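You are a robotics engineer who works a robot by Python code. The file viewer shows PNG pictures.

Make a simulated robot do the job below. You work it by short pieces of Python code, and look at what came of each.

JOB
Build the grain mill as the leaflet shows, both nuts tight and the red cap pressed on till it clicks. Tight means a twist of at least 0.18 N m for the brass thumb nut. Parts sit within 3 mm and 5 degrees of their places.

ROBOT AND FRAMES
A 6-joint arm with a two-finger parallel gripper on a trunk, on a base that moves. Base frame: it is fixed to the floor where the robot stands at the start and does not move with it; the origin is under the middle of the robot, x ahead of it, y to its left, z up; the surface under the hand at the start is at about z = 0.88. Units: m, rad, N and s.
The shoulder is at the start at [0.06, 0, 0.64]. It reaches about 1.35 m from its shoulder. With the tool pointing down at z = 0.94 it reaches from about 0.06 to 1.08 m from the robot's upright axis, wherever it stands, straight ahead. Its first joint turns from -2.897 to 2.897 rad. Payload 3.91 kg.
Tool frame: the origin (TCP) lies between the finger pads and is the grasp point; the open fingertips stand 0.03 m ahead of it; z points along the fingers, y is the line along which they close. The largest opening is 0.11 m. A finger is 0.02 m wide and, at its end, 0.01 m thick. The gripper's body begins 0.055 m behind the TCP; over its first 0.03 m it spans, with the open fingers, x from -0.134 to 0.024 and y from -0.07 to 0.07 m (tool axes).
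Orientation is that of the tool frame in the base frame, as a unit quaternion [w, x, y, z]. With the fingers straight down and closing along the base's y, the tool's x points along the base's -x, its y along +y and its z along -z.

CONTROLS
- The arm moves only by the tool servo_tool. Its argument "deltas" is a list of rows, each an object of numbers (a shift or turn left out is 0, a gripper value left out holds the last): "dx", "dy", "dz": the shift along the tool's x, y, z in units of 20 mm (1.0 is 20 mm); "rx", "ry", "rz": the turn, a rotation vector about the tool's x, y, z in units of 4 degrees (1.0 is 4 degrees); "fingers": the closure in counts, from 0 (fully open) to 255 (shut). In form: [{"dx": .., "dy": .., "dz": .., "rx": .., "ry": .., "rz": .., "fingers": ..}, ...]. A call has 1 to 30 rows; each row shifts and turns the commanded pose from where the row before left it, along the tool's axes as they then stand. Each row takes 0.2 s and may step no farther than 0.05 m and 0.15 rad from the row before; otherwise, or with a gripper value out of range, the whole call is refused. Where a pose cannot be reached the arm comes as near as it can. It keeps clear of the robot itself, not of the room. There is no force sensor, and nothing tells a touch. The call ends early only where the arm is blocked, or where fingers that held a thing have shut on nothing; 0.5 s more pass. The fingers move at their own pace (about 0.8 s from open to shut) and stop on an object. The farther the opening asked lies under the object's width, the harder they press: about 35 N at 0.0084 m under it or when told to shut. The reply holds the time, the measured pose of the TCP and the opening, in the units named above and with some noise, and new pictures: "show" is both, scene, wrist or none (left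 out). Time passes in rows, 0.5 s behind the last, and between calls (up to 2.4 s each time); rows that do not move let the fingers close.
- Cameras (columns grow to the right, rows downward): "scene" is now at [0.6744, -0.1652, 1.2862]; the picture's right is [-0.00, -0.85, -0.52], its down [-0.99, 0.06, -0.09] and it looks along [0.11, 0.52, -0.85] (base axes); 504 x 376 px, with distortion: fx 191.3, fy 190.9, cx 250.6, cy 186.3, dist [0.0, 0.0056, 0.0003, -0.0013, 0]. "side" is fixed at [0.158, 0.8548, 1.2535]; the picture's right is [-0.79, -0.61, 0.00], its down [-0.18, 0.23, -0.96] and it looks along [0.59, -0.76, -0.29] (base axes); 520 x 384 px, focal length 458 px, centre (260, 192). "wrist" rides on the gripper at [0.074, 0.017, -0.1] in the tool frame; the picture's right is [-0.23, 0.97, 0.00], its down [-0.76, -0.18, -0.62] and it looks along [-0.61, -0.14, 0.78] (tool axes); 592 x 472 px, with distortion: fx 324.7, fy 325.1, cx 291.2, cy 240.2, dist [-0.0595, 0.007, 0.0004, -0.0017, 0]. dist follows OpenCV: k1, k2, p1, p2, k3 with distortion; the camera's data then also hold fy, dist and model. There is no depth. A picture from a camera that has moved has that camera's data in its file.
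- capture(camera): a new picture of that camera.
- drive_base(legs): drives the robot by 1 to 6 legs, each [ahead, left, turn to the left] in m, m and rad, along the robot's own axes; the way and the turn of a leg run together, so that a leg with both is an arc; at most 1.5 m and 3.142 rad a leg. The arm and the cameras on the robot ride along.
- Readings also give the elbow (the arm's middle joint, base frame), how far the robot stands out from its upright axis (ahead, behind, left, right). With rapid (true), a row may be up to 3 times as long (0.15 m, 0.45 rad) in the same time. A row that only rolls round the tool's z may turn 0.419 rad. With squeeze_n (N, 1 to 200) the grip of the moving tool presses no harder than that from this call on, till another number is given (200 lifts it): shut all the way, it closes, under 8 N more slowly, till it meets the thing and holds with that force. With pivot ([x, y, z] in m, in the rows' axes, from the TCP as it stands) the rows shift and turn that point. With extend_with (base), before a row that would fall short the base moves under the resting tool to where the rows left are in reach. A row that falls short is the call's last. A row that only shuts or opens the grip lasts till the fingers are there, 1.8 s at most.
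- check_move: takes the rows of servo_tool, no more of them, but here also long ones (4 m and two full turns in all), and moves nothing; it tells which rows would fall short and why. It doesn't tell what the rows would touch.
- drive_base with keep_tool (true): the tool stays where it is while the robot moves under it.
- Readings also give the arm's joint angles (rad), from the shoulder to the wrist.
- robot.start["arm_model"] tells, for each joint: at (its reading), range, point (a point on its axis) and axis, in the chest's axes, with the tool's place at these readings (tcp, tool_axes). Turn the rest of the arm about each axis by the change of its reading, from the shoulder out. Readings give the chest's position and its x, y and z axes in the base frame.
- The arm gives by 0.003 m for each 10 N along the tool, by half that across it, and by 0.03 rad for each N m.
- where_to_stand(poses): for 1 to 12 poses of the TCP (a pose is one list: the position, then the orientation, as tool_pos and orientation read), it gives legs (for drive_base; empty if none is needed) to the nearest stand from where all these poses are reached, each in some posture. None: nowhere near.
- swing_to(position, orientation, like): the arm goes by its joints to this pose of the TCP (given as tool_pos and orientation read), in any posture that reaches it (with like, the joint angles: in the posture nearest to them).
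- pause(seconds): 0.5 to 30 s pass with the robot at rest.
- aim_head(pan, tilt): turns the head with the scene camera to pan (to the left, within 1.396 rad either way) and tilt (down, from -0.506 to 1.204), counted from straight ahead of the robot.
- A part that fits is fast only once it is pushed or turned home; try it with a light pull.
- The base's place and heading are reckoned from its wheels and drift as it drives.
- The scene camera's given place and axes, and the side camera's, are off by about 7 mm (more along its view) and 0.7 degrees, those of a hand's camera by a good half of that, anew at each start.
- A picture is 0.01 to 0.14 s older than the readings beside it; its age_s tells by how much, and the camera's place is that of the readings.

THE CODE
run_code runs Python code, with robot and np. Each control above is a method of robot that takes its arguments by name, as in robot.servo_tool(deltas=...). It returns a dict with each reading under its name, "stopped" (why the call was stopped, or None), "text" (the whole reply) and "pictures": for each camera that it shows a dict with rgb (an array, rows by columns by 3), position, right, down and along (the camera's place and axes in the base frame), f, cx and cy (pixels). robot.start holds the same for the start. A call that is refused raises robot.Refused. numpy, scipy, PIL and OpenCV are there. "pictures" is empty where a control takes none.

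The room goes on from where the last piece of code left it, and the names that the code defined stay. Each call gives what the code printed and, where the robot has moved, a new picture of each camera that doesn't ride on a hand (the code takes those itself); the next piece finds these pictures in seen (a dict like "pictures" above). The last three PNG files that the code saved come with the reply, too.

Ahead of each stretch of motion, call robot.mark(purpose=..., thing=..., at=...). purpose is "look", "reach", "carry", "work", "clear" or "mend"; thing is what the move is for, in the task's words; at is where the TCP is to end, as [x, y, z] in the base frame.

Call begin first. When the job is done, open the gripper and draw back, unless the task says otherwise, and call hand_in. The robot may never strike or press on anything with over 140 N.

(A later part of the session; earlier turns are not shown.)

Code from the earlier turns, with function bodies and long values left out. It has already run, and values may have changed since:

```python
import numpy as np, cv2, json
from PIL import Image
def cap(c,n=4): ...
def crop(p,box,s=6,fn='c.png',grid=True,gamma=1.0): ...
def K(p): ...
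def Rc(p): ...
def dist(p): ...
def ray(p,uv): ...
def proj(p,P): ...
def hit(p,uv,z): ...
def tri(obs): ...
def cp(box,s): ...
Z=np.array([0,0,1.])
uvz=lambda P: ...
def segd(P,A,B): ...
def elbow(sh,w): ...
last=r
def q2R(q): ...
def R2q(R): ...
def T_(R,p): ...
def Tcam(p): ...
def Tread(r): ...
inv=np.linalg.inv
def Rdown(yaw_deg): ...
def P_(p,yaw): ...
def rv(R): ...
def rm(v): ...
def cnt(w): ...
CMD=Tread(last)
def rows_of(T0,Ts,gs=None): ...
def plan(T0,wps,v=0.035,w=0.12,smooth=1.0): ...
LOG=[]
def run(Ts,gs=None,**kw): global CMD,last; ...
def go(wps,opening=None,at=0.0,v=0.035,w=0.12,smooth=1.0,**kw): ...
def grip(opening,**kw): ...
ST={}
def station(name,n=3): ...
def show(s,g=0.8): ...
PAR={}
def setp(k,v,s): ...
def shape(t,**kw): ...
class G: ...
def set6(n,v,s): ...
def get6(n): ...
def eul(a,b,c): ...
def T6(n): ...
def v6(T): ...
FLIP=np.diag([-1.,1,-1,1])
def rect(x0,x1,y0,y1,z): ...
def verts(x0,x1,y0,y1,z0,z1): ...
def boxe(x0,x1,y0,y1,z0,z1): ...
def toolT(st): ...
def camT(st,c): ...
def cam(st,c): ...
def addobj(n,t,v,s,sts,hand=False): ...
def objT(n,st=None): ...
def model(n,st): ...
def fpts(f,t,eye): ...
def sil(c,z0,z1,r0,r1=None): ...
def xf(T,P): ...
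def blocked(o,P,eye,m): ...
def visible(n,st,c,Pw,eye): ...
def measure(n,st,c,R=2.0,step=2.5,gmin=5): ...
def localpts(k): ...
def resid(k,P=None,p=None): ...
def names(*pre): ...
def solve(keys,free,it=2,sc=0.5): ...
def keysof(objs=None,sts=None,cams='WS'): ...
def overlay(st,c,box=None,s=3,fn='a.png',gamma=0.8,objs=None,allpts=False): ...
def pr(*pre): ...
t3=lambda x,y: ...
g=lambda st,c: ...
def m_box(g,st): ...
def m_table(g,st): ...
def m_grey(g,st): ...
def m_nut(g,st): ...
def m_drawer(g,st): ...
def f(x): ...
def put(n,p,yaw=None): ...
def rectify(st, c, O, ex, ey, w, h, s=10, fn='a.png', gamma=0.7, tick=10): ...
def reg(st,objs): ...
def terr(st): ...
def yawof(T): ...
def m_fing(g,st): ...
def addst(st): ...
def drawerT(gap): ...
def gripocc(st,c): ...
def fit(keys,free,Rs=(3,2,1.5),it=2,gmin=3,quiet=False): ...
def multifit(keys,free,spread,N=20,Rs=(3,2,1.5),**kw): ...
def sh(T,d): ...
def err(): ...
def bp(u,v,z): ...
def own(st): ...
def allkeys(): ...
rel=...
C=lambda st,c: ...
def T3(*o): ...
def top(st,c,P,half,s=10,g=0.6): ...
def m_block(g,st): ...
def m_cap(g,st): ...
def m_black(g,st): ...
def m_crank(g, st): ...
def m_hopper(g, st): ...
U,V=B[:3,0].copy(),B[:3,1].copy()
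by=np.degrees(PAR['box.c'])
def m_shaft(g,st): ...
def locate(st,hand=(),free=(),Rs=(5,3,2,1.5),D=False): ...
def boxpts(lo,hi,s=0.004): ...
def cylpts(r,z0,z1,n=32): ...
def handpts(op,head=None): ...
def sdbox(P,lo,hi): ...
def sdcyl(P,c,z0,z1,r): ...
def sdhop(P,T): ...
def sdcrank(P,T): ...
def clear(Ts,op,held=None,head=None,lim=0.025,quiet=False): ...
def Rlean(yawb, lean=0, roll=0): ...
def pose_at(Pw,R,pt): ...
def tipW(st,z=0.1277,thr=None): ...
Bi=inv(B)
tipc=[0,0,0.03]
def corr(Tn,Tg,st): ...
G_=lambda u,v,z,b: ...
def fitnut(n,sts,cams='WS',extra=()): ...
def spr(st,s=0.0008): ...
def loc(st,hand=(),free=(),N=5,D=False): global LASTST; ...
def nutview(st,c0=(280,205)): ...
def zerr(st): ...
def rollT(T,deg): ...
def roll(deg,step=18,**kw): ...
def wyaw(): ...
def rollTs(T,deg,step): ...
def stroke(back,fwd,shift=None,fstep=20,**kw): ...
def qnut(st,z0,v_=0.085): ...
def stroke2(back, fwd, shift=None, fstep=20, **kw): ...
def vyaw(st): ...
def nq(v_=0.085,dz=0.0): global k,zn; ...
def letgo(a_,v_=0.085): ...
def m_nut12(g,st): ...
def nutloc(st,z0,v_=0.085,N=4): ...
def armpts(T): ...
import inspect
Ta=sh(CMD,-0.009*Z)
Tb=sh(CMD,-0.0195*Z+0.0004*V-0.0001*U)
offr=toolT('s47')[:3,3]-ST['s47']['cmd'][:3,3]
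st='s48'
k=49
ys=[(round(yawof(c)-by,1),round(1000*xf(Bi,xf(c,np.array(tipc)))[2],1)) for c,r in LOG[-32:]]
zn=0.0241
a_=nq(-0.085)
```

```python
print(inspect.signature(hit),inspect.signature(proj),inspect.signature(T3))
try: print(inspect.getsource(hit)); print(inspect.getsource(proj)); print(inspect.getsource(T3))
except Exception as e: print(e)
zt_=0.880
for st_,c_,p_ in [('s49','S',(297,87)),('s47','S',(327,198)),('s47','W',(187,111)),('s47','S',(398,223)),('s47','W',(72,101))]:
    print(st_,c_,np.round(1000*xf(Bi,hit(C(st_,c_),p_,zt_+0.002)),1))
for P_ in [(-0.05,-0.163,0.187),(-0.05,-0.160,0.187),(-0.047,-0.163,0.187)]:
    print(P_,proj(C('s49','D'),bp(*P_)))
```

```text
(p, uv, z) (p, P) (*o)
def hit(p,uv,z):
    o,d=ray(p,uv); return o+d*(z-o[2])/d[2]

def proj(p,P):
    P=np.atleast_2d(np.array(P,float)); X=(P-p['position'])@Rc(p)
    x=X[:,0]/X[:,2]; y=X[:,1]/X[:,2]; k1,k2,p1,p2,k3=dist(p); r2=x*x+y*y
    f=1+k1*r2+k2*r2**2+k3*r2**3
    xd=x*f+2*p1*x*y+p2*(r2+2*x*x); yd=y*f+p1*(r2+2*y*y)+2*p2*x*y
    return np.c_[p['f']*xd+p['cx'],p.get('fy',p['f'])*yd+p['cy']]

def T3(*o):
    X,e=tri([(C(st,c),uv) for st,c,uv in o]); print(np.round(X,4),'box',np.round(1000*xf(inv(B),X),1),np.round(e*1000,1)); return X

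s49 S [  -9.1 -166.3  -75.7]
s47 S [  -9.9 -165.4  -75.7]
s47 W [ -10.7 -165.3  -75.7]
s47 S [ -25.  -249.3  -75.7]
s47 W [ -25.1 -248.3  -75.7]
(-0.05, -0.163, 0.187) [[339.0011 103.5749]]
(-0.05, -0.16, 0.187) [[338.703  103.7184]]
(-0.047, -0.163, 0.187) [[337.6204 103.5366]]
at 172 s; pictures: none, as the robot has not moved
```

```python
for st_ in ['s29','s30','s31','s32','s33','s34','s35','s36','s49']:
    h=v6(FLIP@inv(toolT(st_))@T6('n_'+st_)); s_=ST[st_]
    print(st_,'yaw %.0f'%(yawof(s_['cmd'])-by),'op',s_['opening'],'in hand',np.round(1000*np.array(h[:3]),2),'vis-read',np.round(1000*(toolT(st_)[:3,3]-s_['read'][:3,3]),2),'vis-cmd',np.round(1000*(toolT(st_)[:3,3]-s_['cmd'][:3,3]),2))
nutview('s49',(305,185)); overlay('s49','W',(0,0,592,472),2,'b.png',0.6);
```

```text
s29 yaw -7 op 0.0325 in hand [  0.12   0.62 -19.63] vis-read [-0.86 -0.21  0.95] vis-cmd [-0.83 -2.11  0.51]
s30 yaw 146 op 0.0269 in hand [  0.74  -0.33 -19.54] vis-read [-0.51 -0.29  0.98] vis-cmd [-0.18 -1.68  0.44]
s31 yaw -4 op 0.0272 in hand [  0.66   0.03 -19.65] vis-read [-0.83 -0.25  0.96] vis-cmd [-1.3  -1.65  0.12]
s32 yaw -13 op 0.0271 in hand [  0.69   0.03 -19.99] vis-read [-0.99  0.08  1.61] vis-cmd [-1.47 -1.61  0.07]
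s33 yaw -13 op 0.0264 in hand [  0.42   0.05 -20.74] vis-read [-1.08  0.04  1.58] vis-cmd [-1.15 -1.46  0.34]
s34 yaw -13 op 0.0251 in hand [  0.49   0.06 -21.13] vis-read [-1.09  0.17  1.59] vis-cmd [-1.16 -1.43  0.15]
s35 yaw -13 op 0.0269 in hand [  0.56   0.03 -21.2 ] vis-read [-1.07  0.13  1.59] vis-cmd [-1.34 -1.56  0.05]
s36 yaw -13 op 0.0269 in hand [  0.61   0.02 -22.27] vis-read [0.33 0.55 0.25] vis-cmd [-1.45 -1.55  0.71]
s49 yaw -73 op 0.027 in hand [ -1.83   0.02 -24.25] vis-read [ 0.58 -0.97  1.11] vis-cmd [ 0.06 -3.54  4.87]
at 172 s; pictures: a.png, b.png
```

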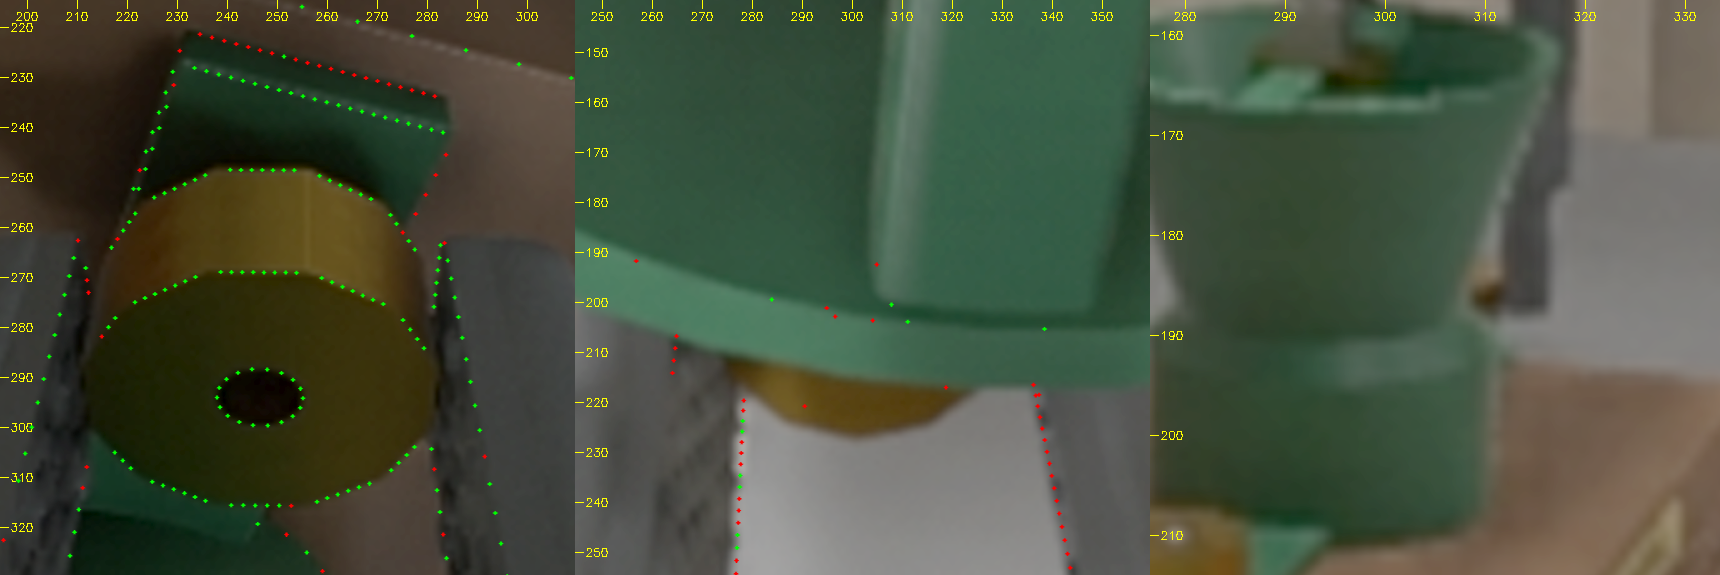

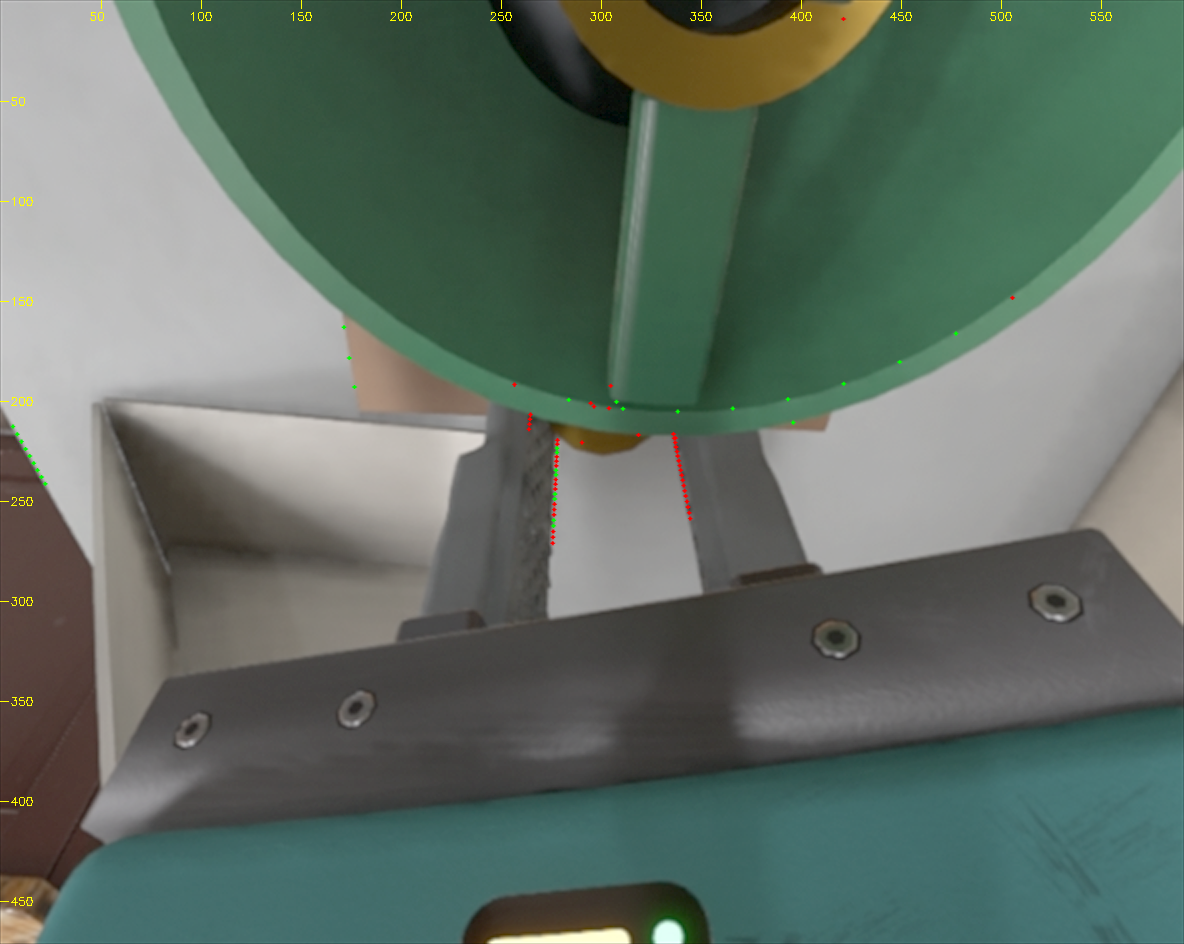

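```python
print(own('s49'),spr('s49'))
for st_ in ['s24','s28','s29','s30','s31','s32','s33','s34','s35','s36','s40','s44','s45','s46','s47','s48','s49']:
    s_=ST[st_]; X=inv(Tcam(s_['W']))@Tcam(s_['S'])
    print(st_,'yaw %.0f'%(yawof(s_['cmd'])-by),s_['head'],np.round(rv(X[:3,:3]),4),[round(float(PAR[k_]),4) for k_ in own(st_)[6:]])
Image.fromarray(np.hstack([crop(ST[st_]['S'],(170,235,320,376),3,None,gamma=0.6) for st_ in ['s31','s35','s48','s49']])).save('a.png')
print(last['text'])
```

```text
['t_s49.x', 't_s49.y', 't_s49.z', 't_s49.a', 't_s49.b', 't_s49.c', 'h_s49.x', 'h_s49.y', 'h_s49.z', 'h_s49.a', 'h_s49.b', 'h_s49.c', 'fing:o_s49'] {'t_s49.x': 0.0008, 't_s49.y': 0.0008, 't_s49.z': 0.0008, 'h_s49.x': 0.0004, 'h_s49.y': 0.0004, 'h_s49.z': 0.0004}
s24 yaw 143 (0.0, 0.45) [ 0.0375 -1.5528  2.4643] [-0.0004, -0.0011, -0.0005, 0.0003, -0.0006, 0.0007, 0.0002]
s28 yaw -7 (0.0, 0.45) [ 0.0363 -1.5545  2.4639] [0.0013, 0.0003, 0.0002, 0.001, 0.0014, -0.0013, 0.0001]
s29 yaw -7 (0.0, 0.45) [ 0.037  -1.5536  2.4641] [0.0013, 0.0002, 0.0002, 0.0011, 0.0009, -0.0006, 0.0001]
s30 yaw 146 (0.0, 0.45) [ 0.0373 -1.5502  2.4662] [-0.0001, -0.0011, -0.0007, 0.0006, -0.0022, 0.0003, 0.0001]
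s31 yaw -4 (0.0, 0.45) [ 0.0379 -1.5521  2.4656] [0.0013, 0.0003, 0.0002, 0.0011, 0.0011, -0.0003, 0.0001]
s32 yaw -13 (0.0, 0.45) [ 0.0367 -1.5524  2.4659] [0.0014, 0.0002, 0.0001, 0.0015, 0.0011, -0.001, 0.0003]
s33 yaw -13 (0.0, 0.45) [ 0.035  -1.5549  2.4658] [0.0014, 0.0001, 0.0001, 0.0011, 0.0014, -0.001, 0.0001]
s34 yaw -13 (0.0, 0.45) [ 0.0349 -1.5549  2.4658] [0.0012, -0.0001, 0.0003, 0.0005, 0.0016, -0.0025, 0.0003]
s35 yaw -13 (0.0, 0.45) [ 0.0361 -1.5521  2.4655] [0.0014, 0.0002, 0.0001, 0.0013, 0.001, -0.0005, 0.0002]
s36 yaw -13 (0.0, 0.45) [ 0.0373 -1.5525  2.4673] [0.0014, 0.0002, 0.0001, 0.0014, 0.0008, -0.0003, 0.0002]
s40 yaw -7 (0.0, 0.45) [ 0.0375 -1.5519  2.4649] [0.0012, 0.0001, 0.0002, 0.0008, 0.0015, -0.0009, -0.0]
s44 yaw 9 (0.0, 0.45) [ 0.0356 -1.5527  2.465 ] [0.0009, 0.0004, 0.0003, 0.0009, 0.0015, -0.0012, 0.0001]
s45 yaw 9 (0.0, 0.45) [ 0.0374 -1.5542  2.4658] [0.0011, 0.0005, 0.0002, 0.0012, 0.0011, -0.0007, 0.0002]
s46 yaw 90 (0.0, 0.45) [ 0.0361 -1.5524  2.4651] [0.0002, 0.0001, 0.0004, 0.0002, -0.001, 0.0004, 0.0002]
s47 yaw 10 (0.0, 0.45) [ 0.0392 -1.5526  2.4661] [0.0009, 0.0002, -0.0002, 0.0007, 0.0028, 0.0002, 0.0003]
s48 yaw 10 (0.0, 0.45) [ 0.0398 -1.5535  2.4641] [0.0009, 0.0003, 0.0, 0.0016, 0.0022, 0.0001, 0.0003]
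s49 yaw -73 (0.0, 0.45) [ 0.0365 -1.5517  2.4661] [0.0014, -0.0011, -0.0008, 0.0016, 0.0001, -0.002, -0.0]
clock: 172.0
tool_pos: [0.6622, 0.0563, 1.005]
orientation: [0.002, 0.473, 0.881, 0.0]
opening: 0.027
joint angles: [0.344, 0.12, 0.0, 1.553, 0.0, 1.459, 0.642]
elbow: [0.1387, 0.244, 1.2202]
joints allow a turn about the tool's z of: [2.269, -3.665]
robot x, y, heading: [-0.0307, 0.2832, 0.001]
stands out: [0.782, 0.305, 0.305, 0.338]
chest position: [0.0319, 0.2819, 0.6391]
chest axes: [[1.0, 0.0006, -0.0033], [-0.0006, 1.0, 0.0009], [0.0033, -0.0009, 1.0]]
head pan, tilt: [0.0, 0.45]
at 172 s; pictures: a.png
```

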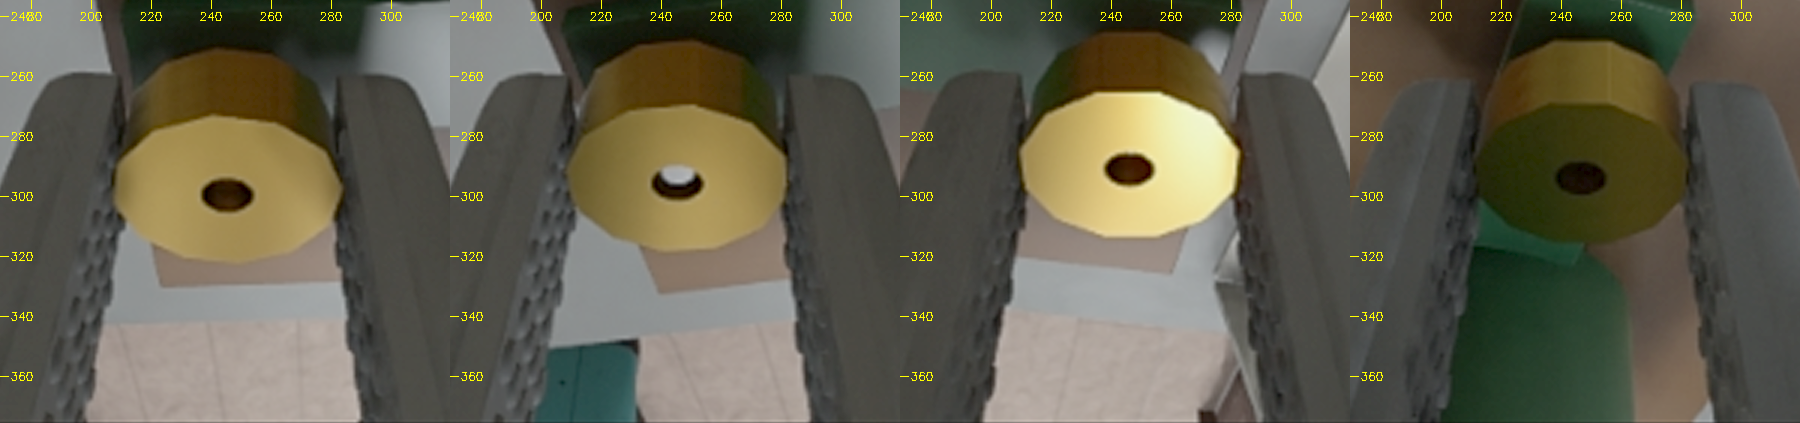

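```python
print(np.round(1000*xf(Bi,xf(CMD,np.array(tipc))+np.array([-0.001,-0.002,0.001])),2))
def openback(back):
    b_=rollTs(CMD,-back,22); return [CMD.copy()]+b_,[cnt(0.0325)]+[None]*len(b_)
def cycle(n,first_back=None,fwd=120,end_back=True,**kw):
    Ts=[];gs=[];T=CMD.copy()
    if first_back:
        b_=rollTs(T,-first_back,22); Ts+=[T.copy()]+b_; gs+=[cnt(0.0325)]+[None]*len(b_); T=Ts[-1]
    for i in range(n):
        f_=rollTs(T,fwd,20); Ts+=[T.copy()]+f_; gs+=[255.0]+[None]*len(f_); T=Ts[-1]
        if i<n-1 or end_back:
            b_=rollTs(T,-fwd,22); Ts+=[T.copy()]+b_; gs+=[cnt(0.0325)]+[None]*len(b_); T=Ts[-1]
    return Ts,gs
Ts,gs=cycle(0,90); print(len(Ts)); r=run(Ts,gs)
a_=nq(-0.085); nutview(a_,(305,185)); crop(ST[a_]['D'],(240,80,380,220),6,'b.png',gamma=0.7)
h=v6(FLIP@inv(toolT(a_))@T6('n_'+a_)); print(np.round(1000*np.array(h[:3]),2))
```

```text
[ -0.22 -84.98  14.5 ]
7
t 174.2 pos [0.661  0.0563 1.0024] yaw 33.83 err mm [-1.7 -2.6  1.2] mrad [-0.6  1.9  1.6] open 0.032 stopped None
    s50 vision-cmd mm [-0.96 -2.28  1.81] mrad [-1.5  3.4  0.9]  | s50 nut [ -0.07 -84.89  24.14] yaw mod30 -12.8 in hand z -21.17 yaw 0.2 | twist 3.3
[  0.36   0.3  -21.17]
at 174 s; pictures: scene, side, a.png, b.png
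```

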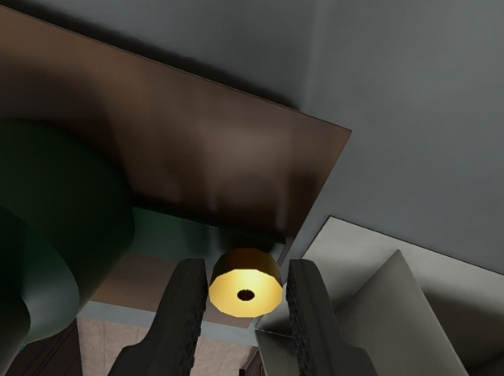

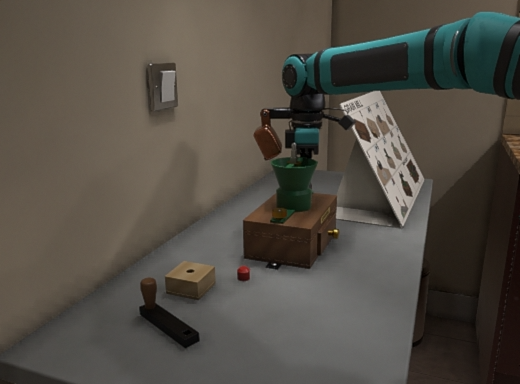

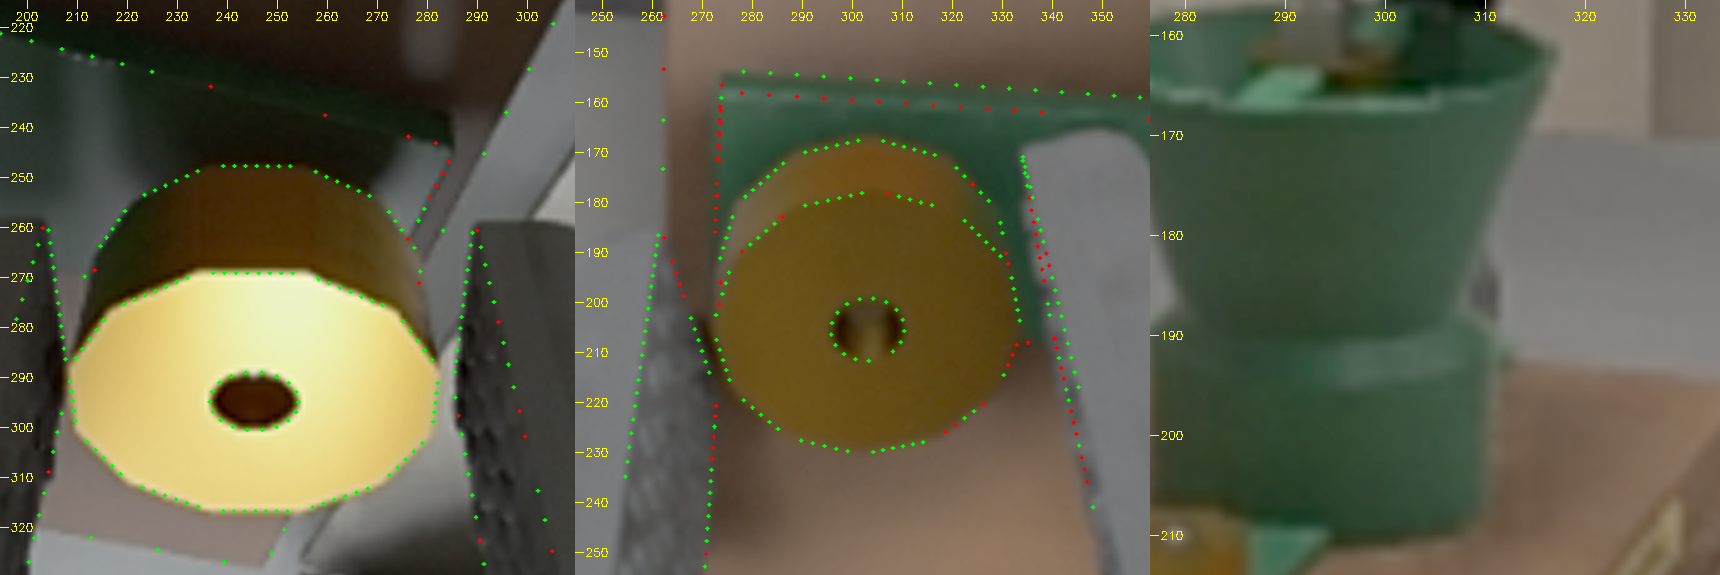

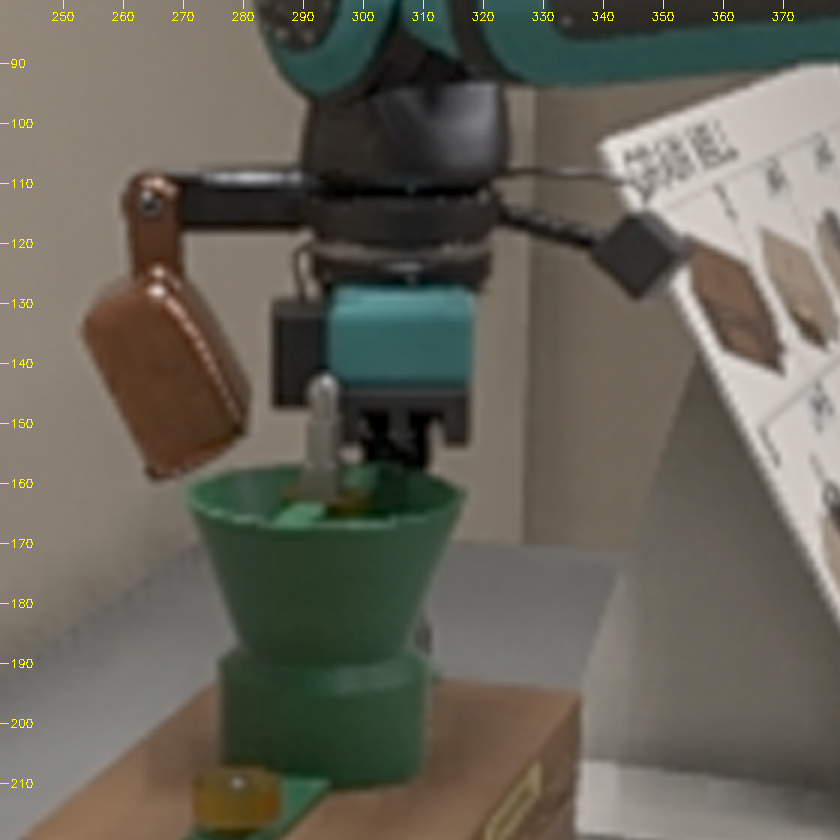

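```python
Ts,gs=cycle(1,end_back=False); print(len(Ts)); r=run(Ts,gs)
a_=nq(-0.085,0.00033); crop(ST[a_]['D'],(240,80,440,230),5,'b.png',gamma=0.7)
d_=np.abs(ST[a_]['D']['rgb'].astype(int)-ST['s50']['D']['rgb'].astype(int))[150:230,370:430].mean(); print('leaflet diff',d_)
if d_<4 and not r['stopped']:
    Ts,gs=cycle(2,120); r=run(Ts,gs)
    a_=nq(-0.085,0.00067); nutview(a_,(305,185))
```

```text
8
t 176.6 pos [0.661  0.0568 1.0019] yaw -86.76 err mm [-1.7 -2.1  0.7] mrad [ 0.   0.  -8.7] open 0.0273 stopped None
    s51 vision-cmd mm [-0.67 -4.02  2.2 ] mrad [ 3.6 -4.5 -5.9]  | s51 nut [  0.07 -85.13  23.83] yaw mod30 -12.9 in hand z -21.87 yaw 0.4 | twist -4.7
leaflet diff 0.6648611111111111
t 185.2 pos [0.661  0.0568 1.0024] yaw -56.46 err mm [-1.7 -2.1  1.2] mrad [ 0.   0.  -3.5] open 0.0272 stopped None
t 187.7 pos [0.6624 0.0554 1.0018] yaw 33.61 err mm [-0.3 -3.5  0.6] mrad [-7.5  4.  -2.3] open 0.0314 stopped None
    s52 vision-cmd mm [-1.5  -2.04  1.31] mrad [-3.3  2.4 -0.9]  | s52 nut [ -0.15 -84.83  23.19] yaw mod30 5.2 in hand z -21.62 yaw -11.8 | twist 0.7
at 188 s; pictures: scene, side, b.png, a.png
```

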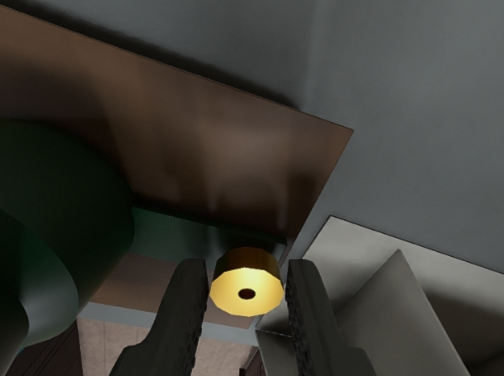

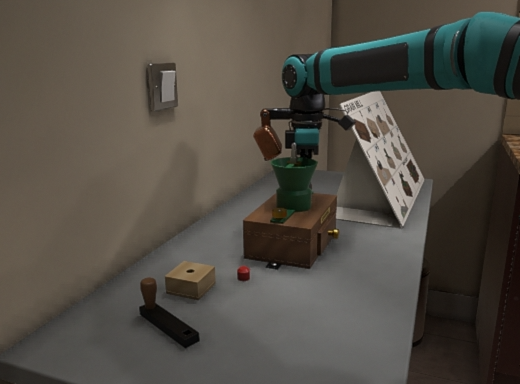

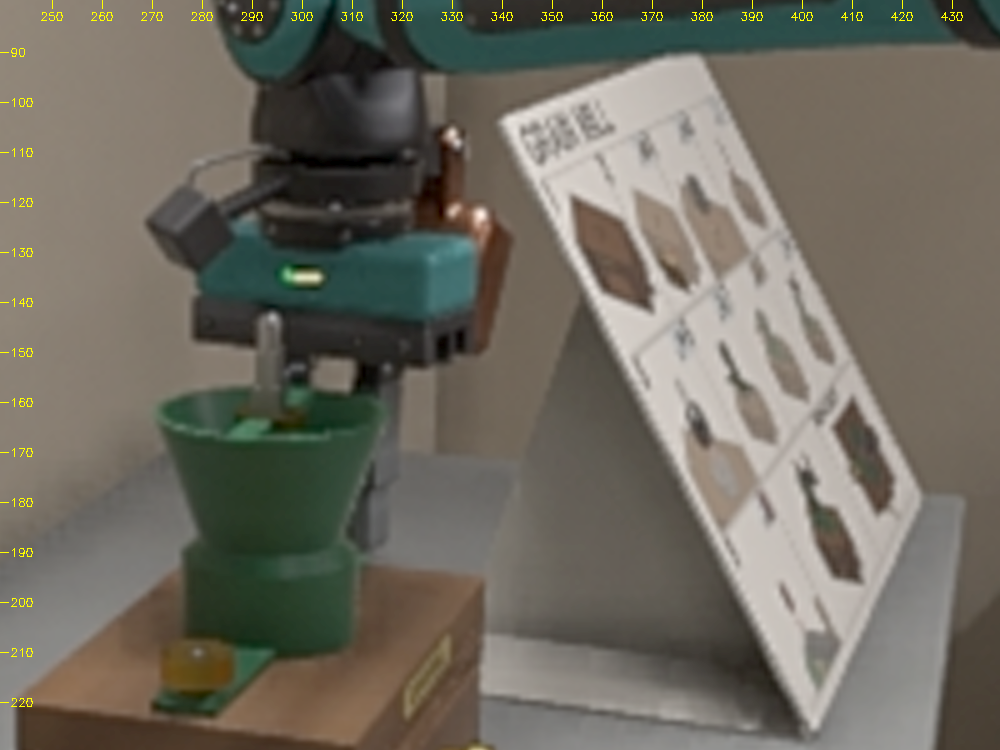

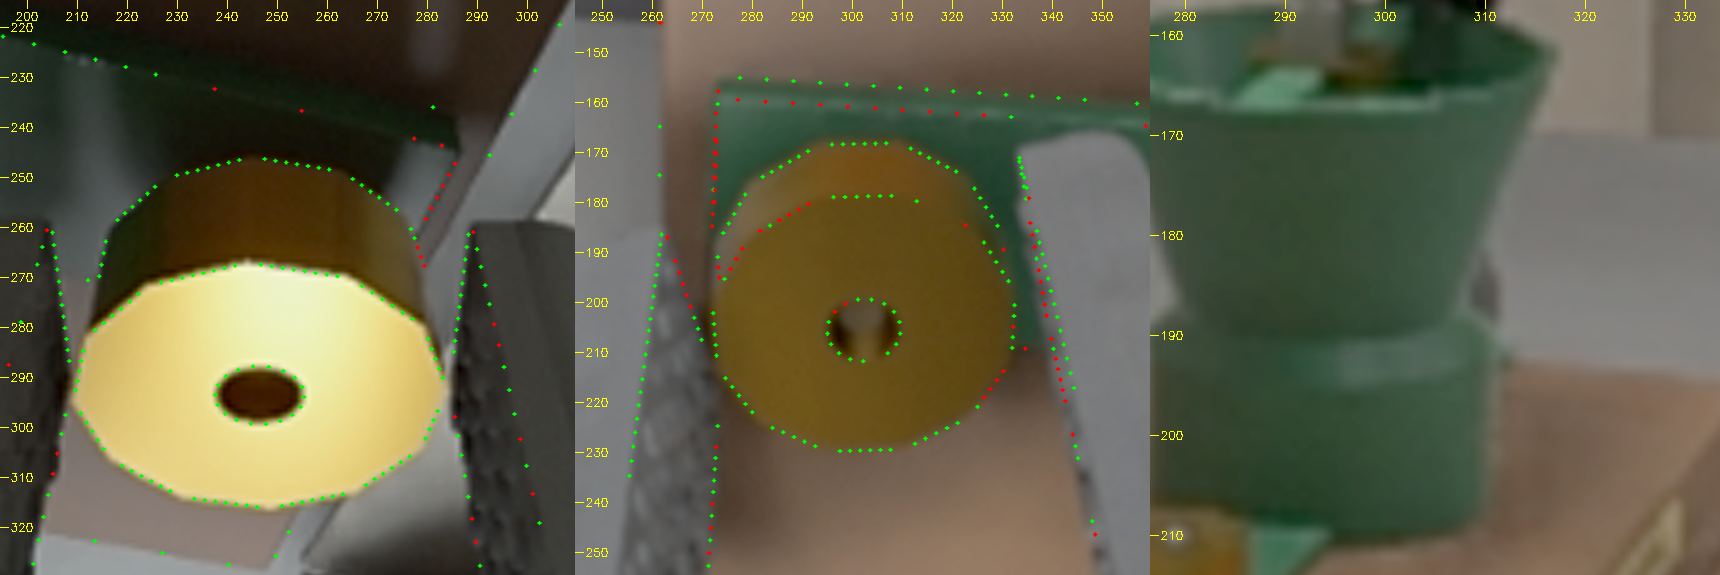

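```python
Ts,gs=cycle(1,end_back=False); r=run(Ts,gs)
for i in range(3):
    if r['stopped']: break
    r=stroke(120,120)
a_=nq(-0.085,0.00133)
if not r['stopped'] and 0.0213<zn<0.0224:
    r=stroke(120,120,shift=-0.0012*Z)
    for i in range(3):
        if r['stopped']: break
        r=stroke(120,120)
    a_=nq(-0.085,0.00133)
nutview(a_,(305,185))
```

```text
t 190.3 pos [0.6627 0.0554 1.0016] yaw -86.27 err mm [-0.  -3.5  0.4] mrad [ 1.5 -1.4 -0.2] open 0.0257 stopped None
t 195.0 pos [0.6628 0.0555 1.0019] yaw -86.60 err mm [ 0.1 -3.4  0.7] mrad [-2.9  2.7 -5.8] open 0.027 stopped None
t 199.8 pos [0.6627 0.0554 1.0018] yaw -86.19 err mm [-0.  -3.5  0.6] mrad [-7.  -1.6  1.3] open 0.027 stopped None
t 204.5 pos [0.6627 0.0552 1.0014] yaw -86.43 err mm [-0.  -3.7  0.2] mrad [-4.1 -4.4 -3. ] open 0.0255 stopped None
    s53 vision-cmd mm [-0.54 -5.09  0.96] mrad [-4.5 -5.8 -4.6]  | s53 nut [  0.15 -85.03  21.89] yaw mod30 8.9 in hand z -22.56 yaw -7.8 | twist -0.6
t 209.5 pos [0.6609 0.0571 1.0009] yaw -86.68 err mm [-1.8 -1.8  0.9] mrad [ 0.2 -5.7 -7.2] open 0.0269 stopped None
t 214.3 pos [0.6609 0.0568 1.0007] yaw -86.76 err mm [-1.8 -2.1  0.7] mrad [ 1.4  1.5 -8.7] open 0.0271 stopped None
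t 219.2 pos [0.661  0.0566 1.0009] yaw -86.44 err mm [-1.7 -2.3  0.9] mrad [-2.9  2.7 -3. ] open 0.0254 stopped None
t 223.9 pos [0.6627 0.0561 1.0003] yaw -86.60 err mm [-0.  -2.8  0.3] mrad [-4.2 -1.6 -5.8] open 0.027 stopped None
    s54 vision-cmd mm [-0.76 -3.6  -0.2 ] mrad [-5.4 -1.5 -6.8]  | s54 nut [ -0.02 -85.46  20.9 ] yaw mod30 7.6 in hand z -21.19 yaw -9.0 | twist -6.2
at 224 s; pictures: scene, side, a.png
```

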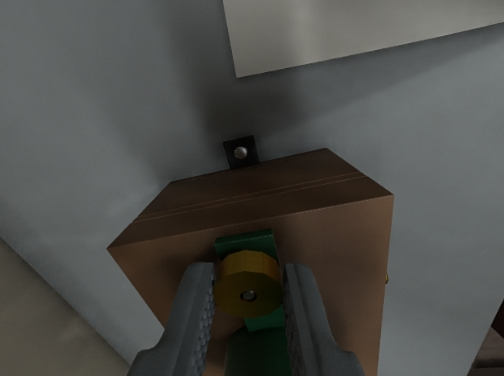

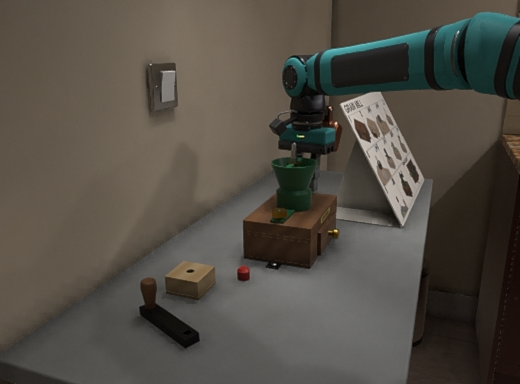

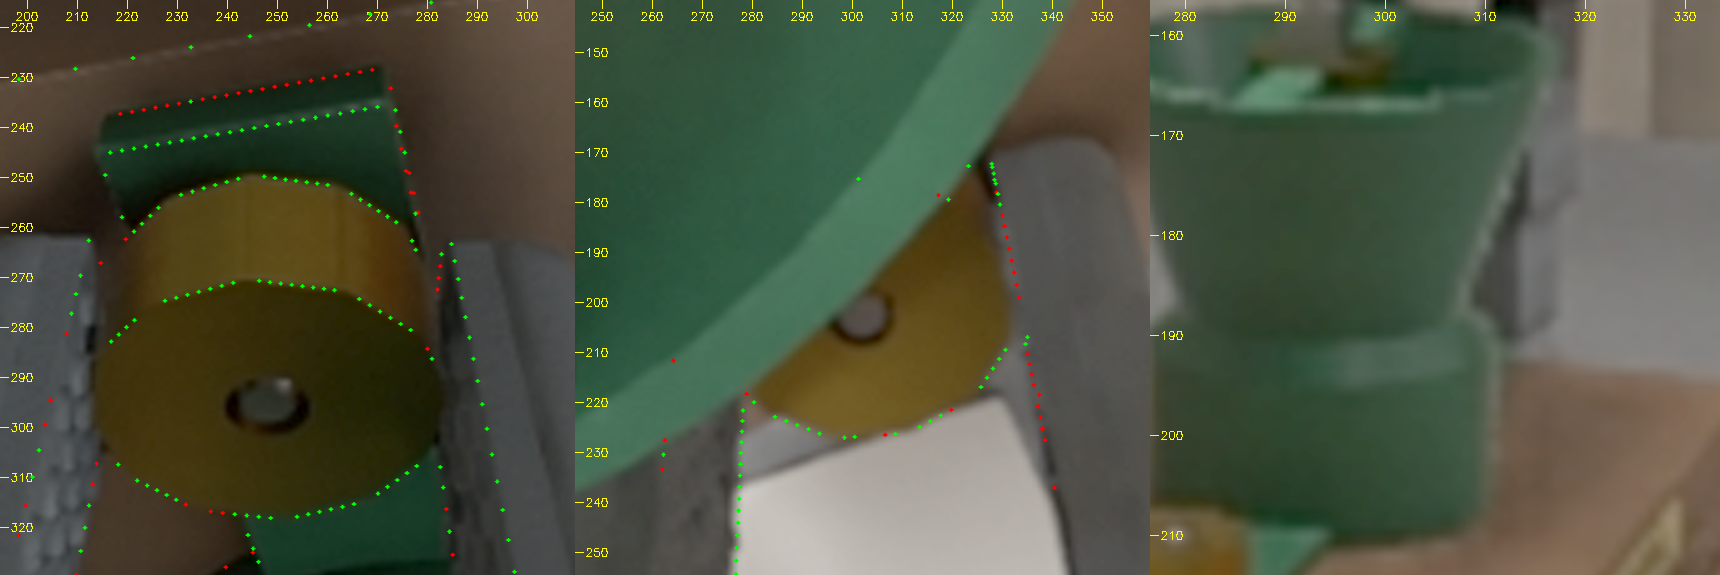

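```python
Ts,gs=cycle(0,111); r=run(Ts,gs)
zn=0.0206; a_=nq(-0.085); nutview(a_,(305,185))
Image.fromarray(np.hstack([crop(ST[st_]['S'],(225,275,270,320),10,None,gamma=1) for st_ in ['s35','s36','s45',a_]])).save('b.png')
print([round(1000*xf(Bi,T6('n_'+s_)[:3,3])[2],2) for s_ in ['s35','s36','s45',a_]])
```

```text
t 226.5 pos [0.6622 0.0565 1.002 ] yaw 24.60 err mm [-0.5 -2.4  2. ] mrad [-2.6 -6.7 -2.4] open 0.0327 stopped None
    s55 vision-cmd mm [-1.65 -1.77  1.93] mrad [-3.2 -3.3 -1.8]  | s55 nut [ -0.12 -84.92  20.53] yaw mod30 7.7 in hand z -23.70 yaw -0.2 | twist 0.2
[np.float64(21.85), np.float64(21.44), np.float64(20.27), np.float64(20.53)]
at 227 s; pictures: scene, side, a.png, b.png
```

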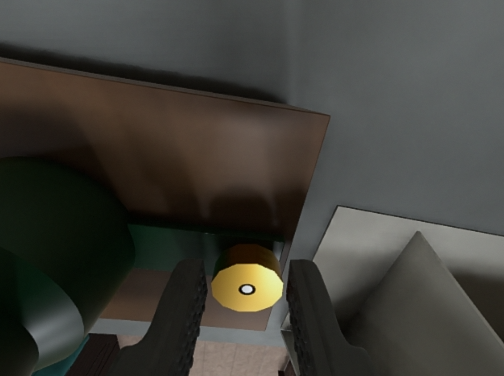

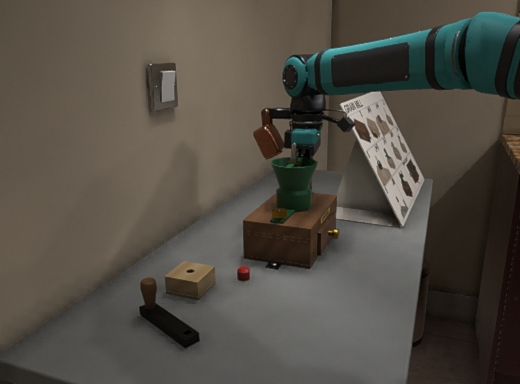

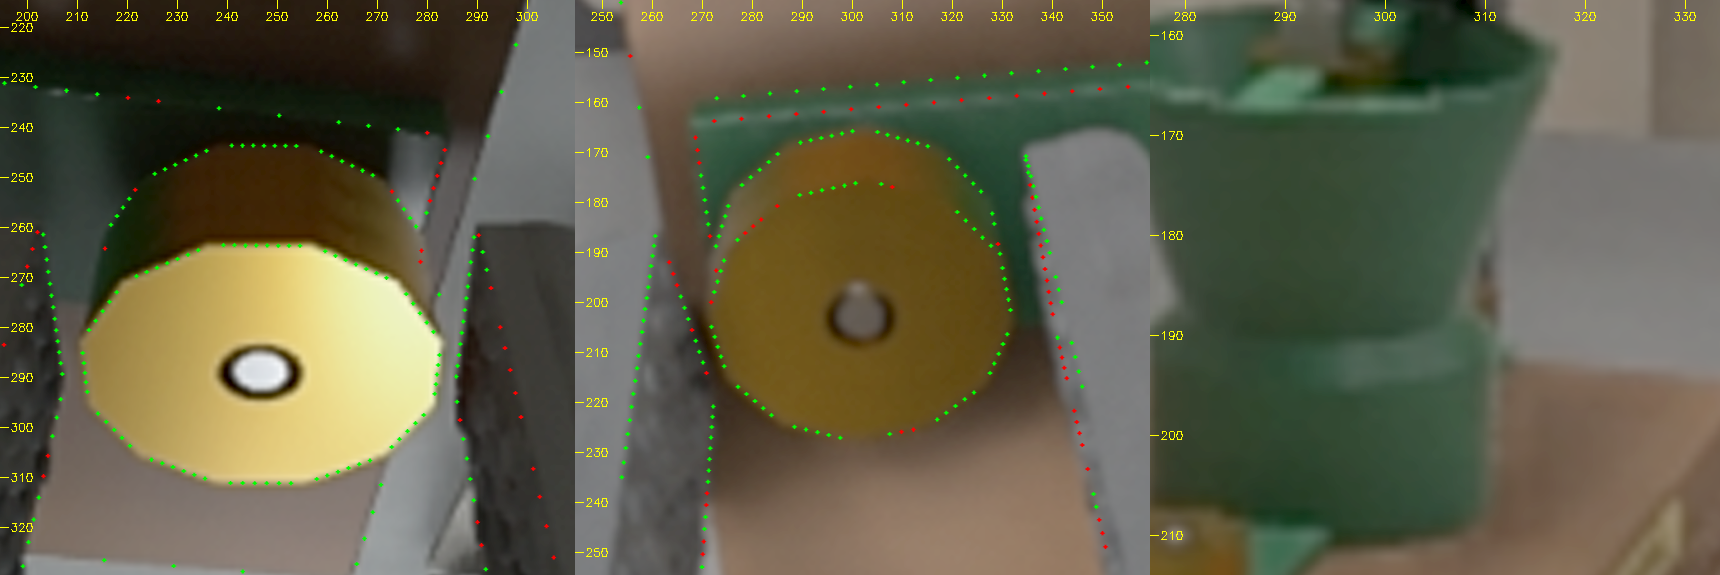

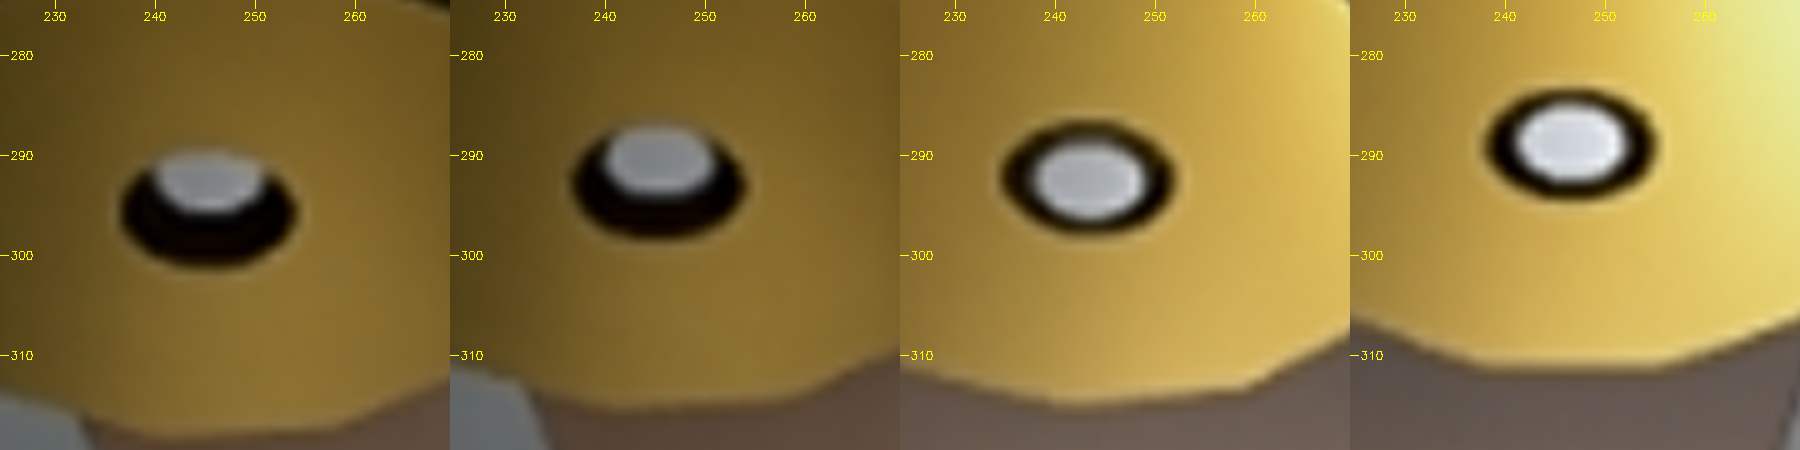

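```python
T1=sh(CMD,-0.0017*Z)
f_=rollTs(T1,104,14)
r=run([T1,T1.copy()]+f_,[None,255.0]+[None]*len(f_),squeeze_n=26)
a_=nq(-0.085,0.0002); nutview(a_,(305,185))
```

```text
t 229.4 pos [0.6627 0.0572 1.0001] yaw -78.97 err mm [-0.  -1.7  1.8] mrad [-1.3 -1.5  5.2] open 0.0264 stopped None
    s56 vision-cmd mm [-1.45 -2.39  1.6 ] mrad [-0.7 -2.4  6.7]  | s56 nut [  0.02 -85.2   20.46] yaw mod30 12.4 in hand z -21.74 yaw -12.0 | twist 7.4
at 229 s; pictures: scene, side, a.png
```

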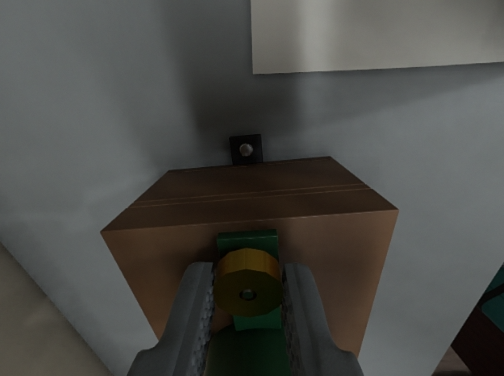

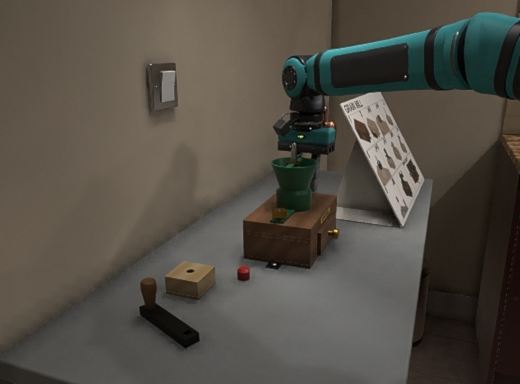

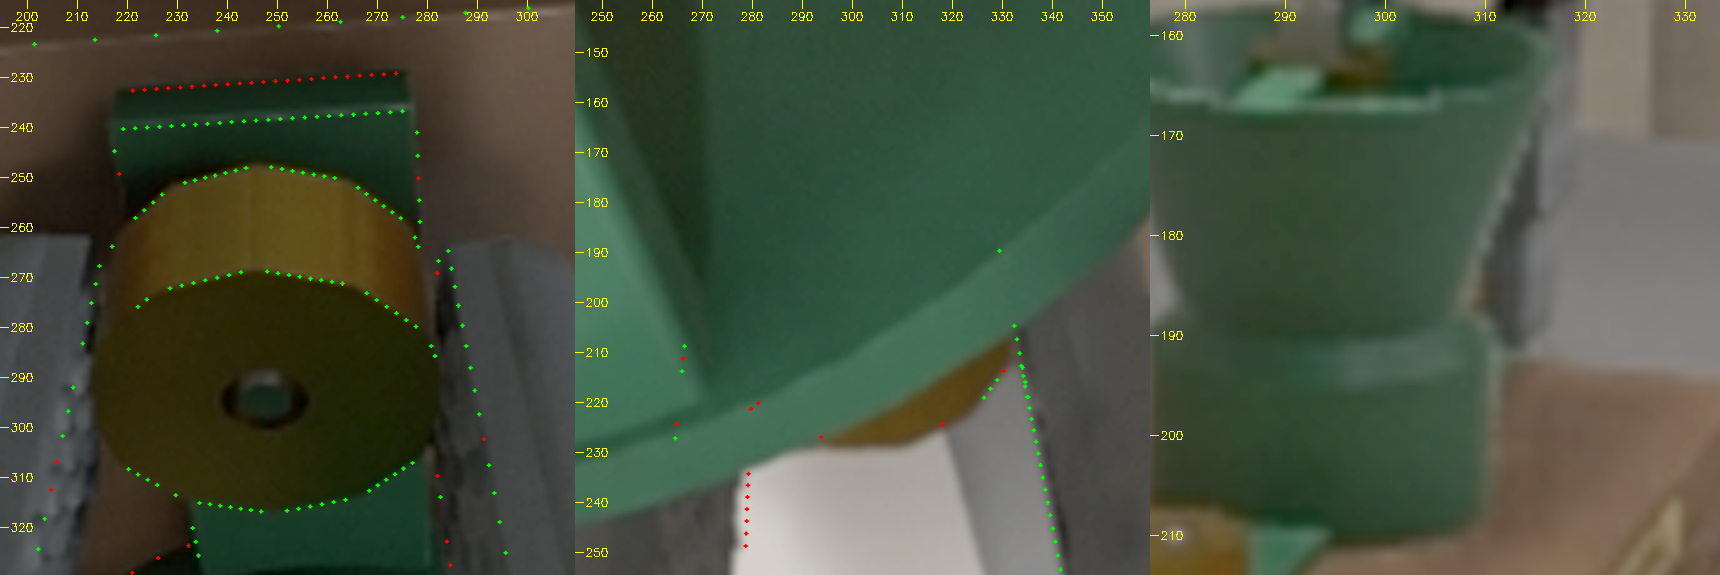

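```python
letgo(a_,-0.085); nutview('s%d'%(k-1),(305,185))
for s_ in ['s49','s51','s53','s54','s56','s57']: print(s_,round(vyaw(s_),1))
```

```text
t 230.0 pos [0.6608 0.0577 1.0013] yaw -79.61 err mm [-1.9 -1.2  3. ] mrad [ 0.   0.  -6.1] open 0.0327 stopped None
    s57 vision-cmd mm [-1.   -2.73  1.28] mrad [-1.9 -1.5 -5.7]  | s57 nut [  0.09 -85.5   20.7 ] yaw mod30 12.3 in hand z -21.18 yaw -11.4 | twist -3.1
   torque by reading 0.35, by pictures 0.41 N m
s49 -1.0
s51 -5.9
s53 -4.6
s54 -6.8
s56 6.7
s57 -5.7
at 230 s; pictures: scene, side, a.png
```

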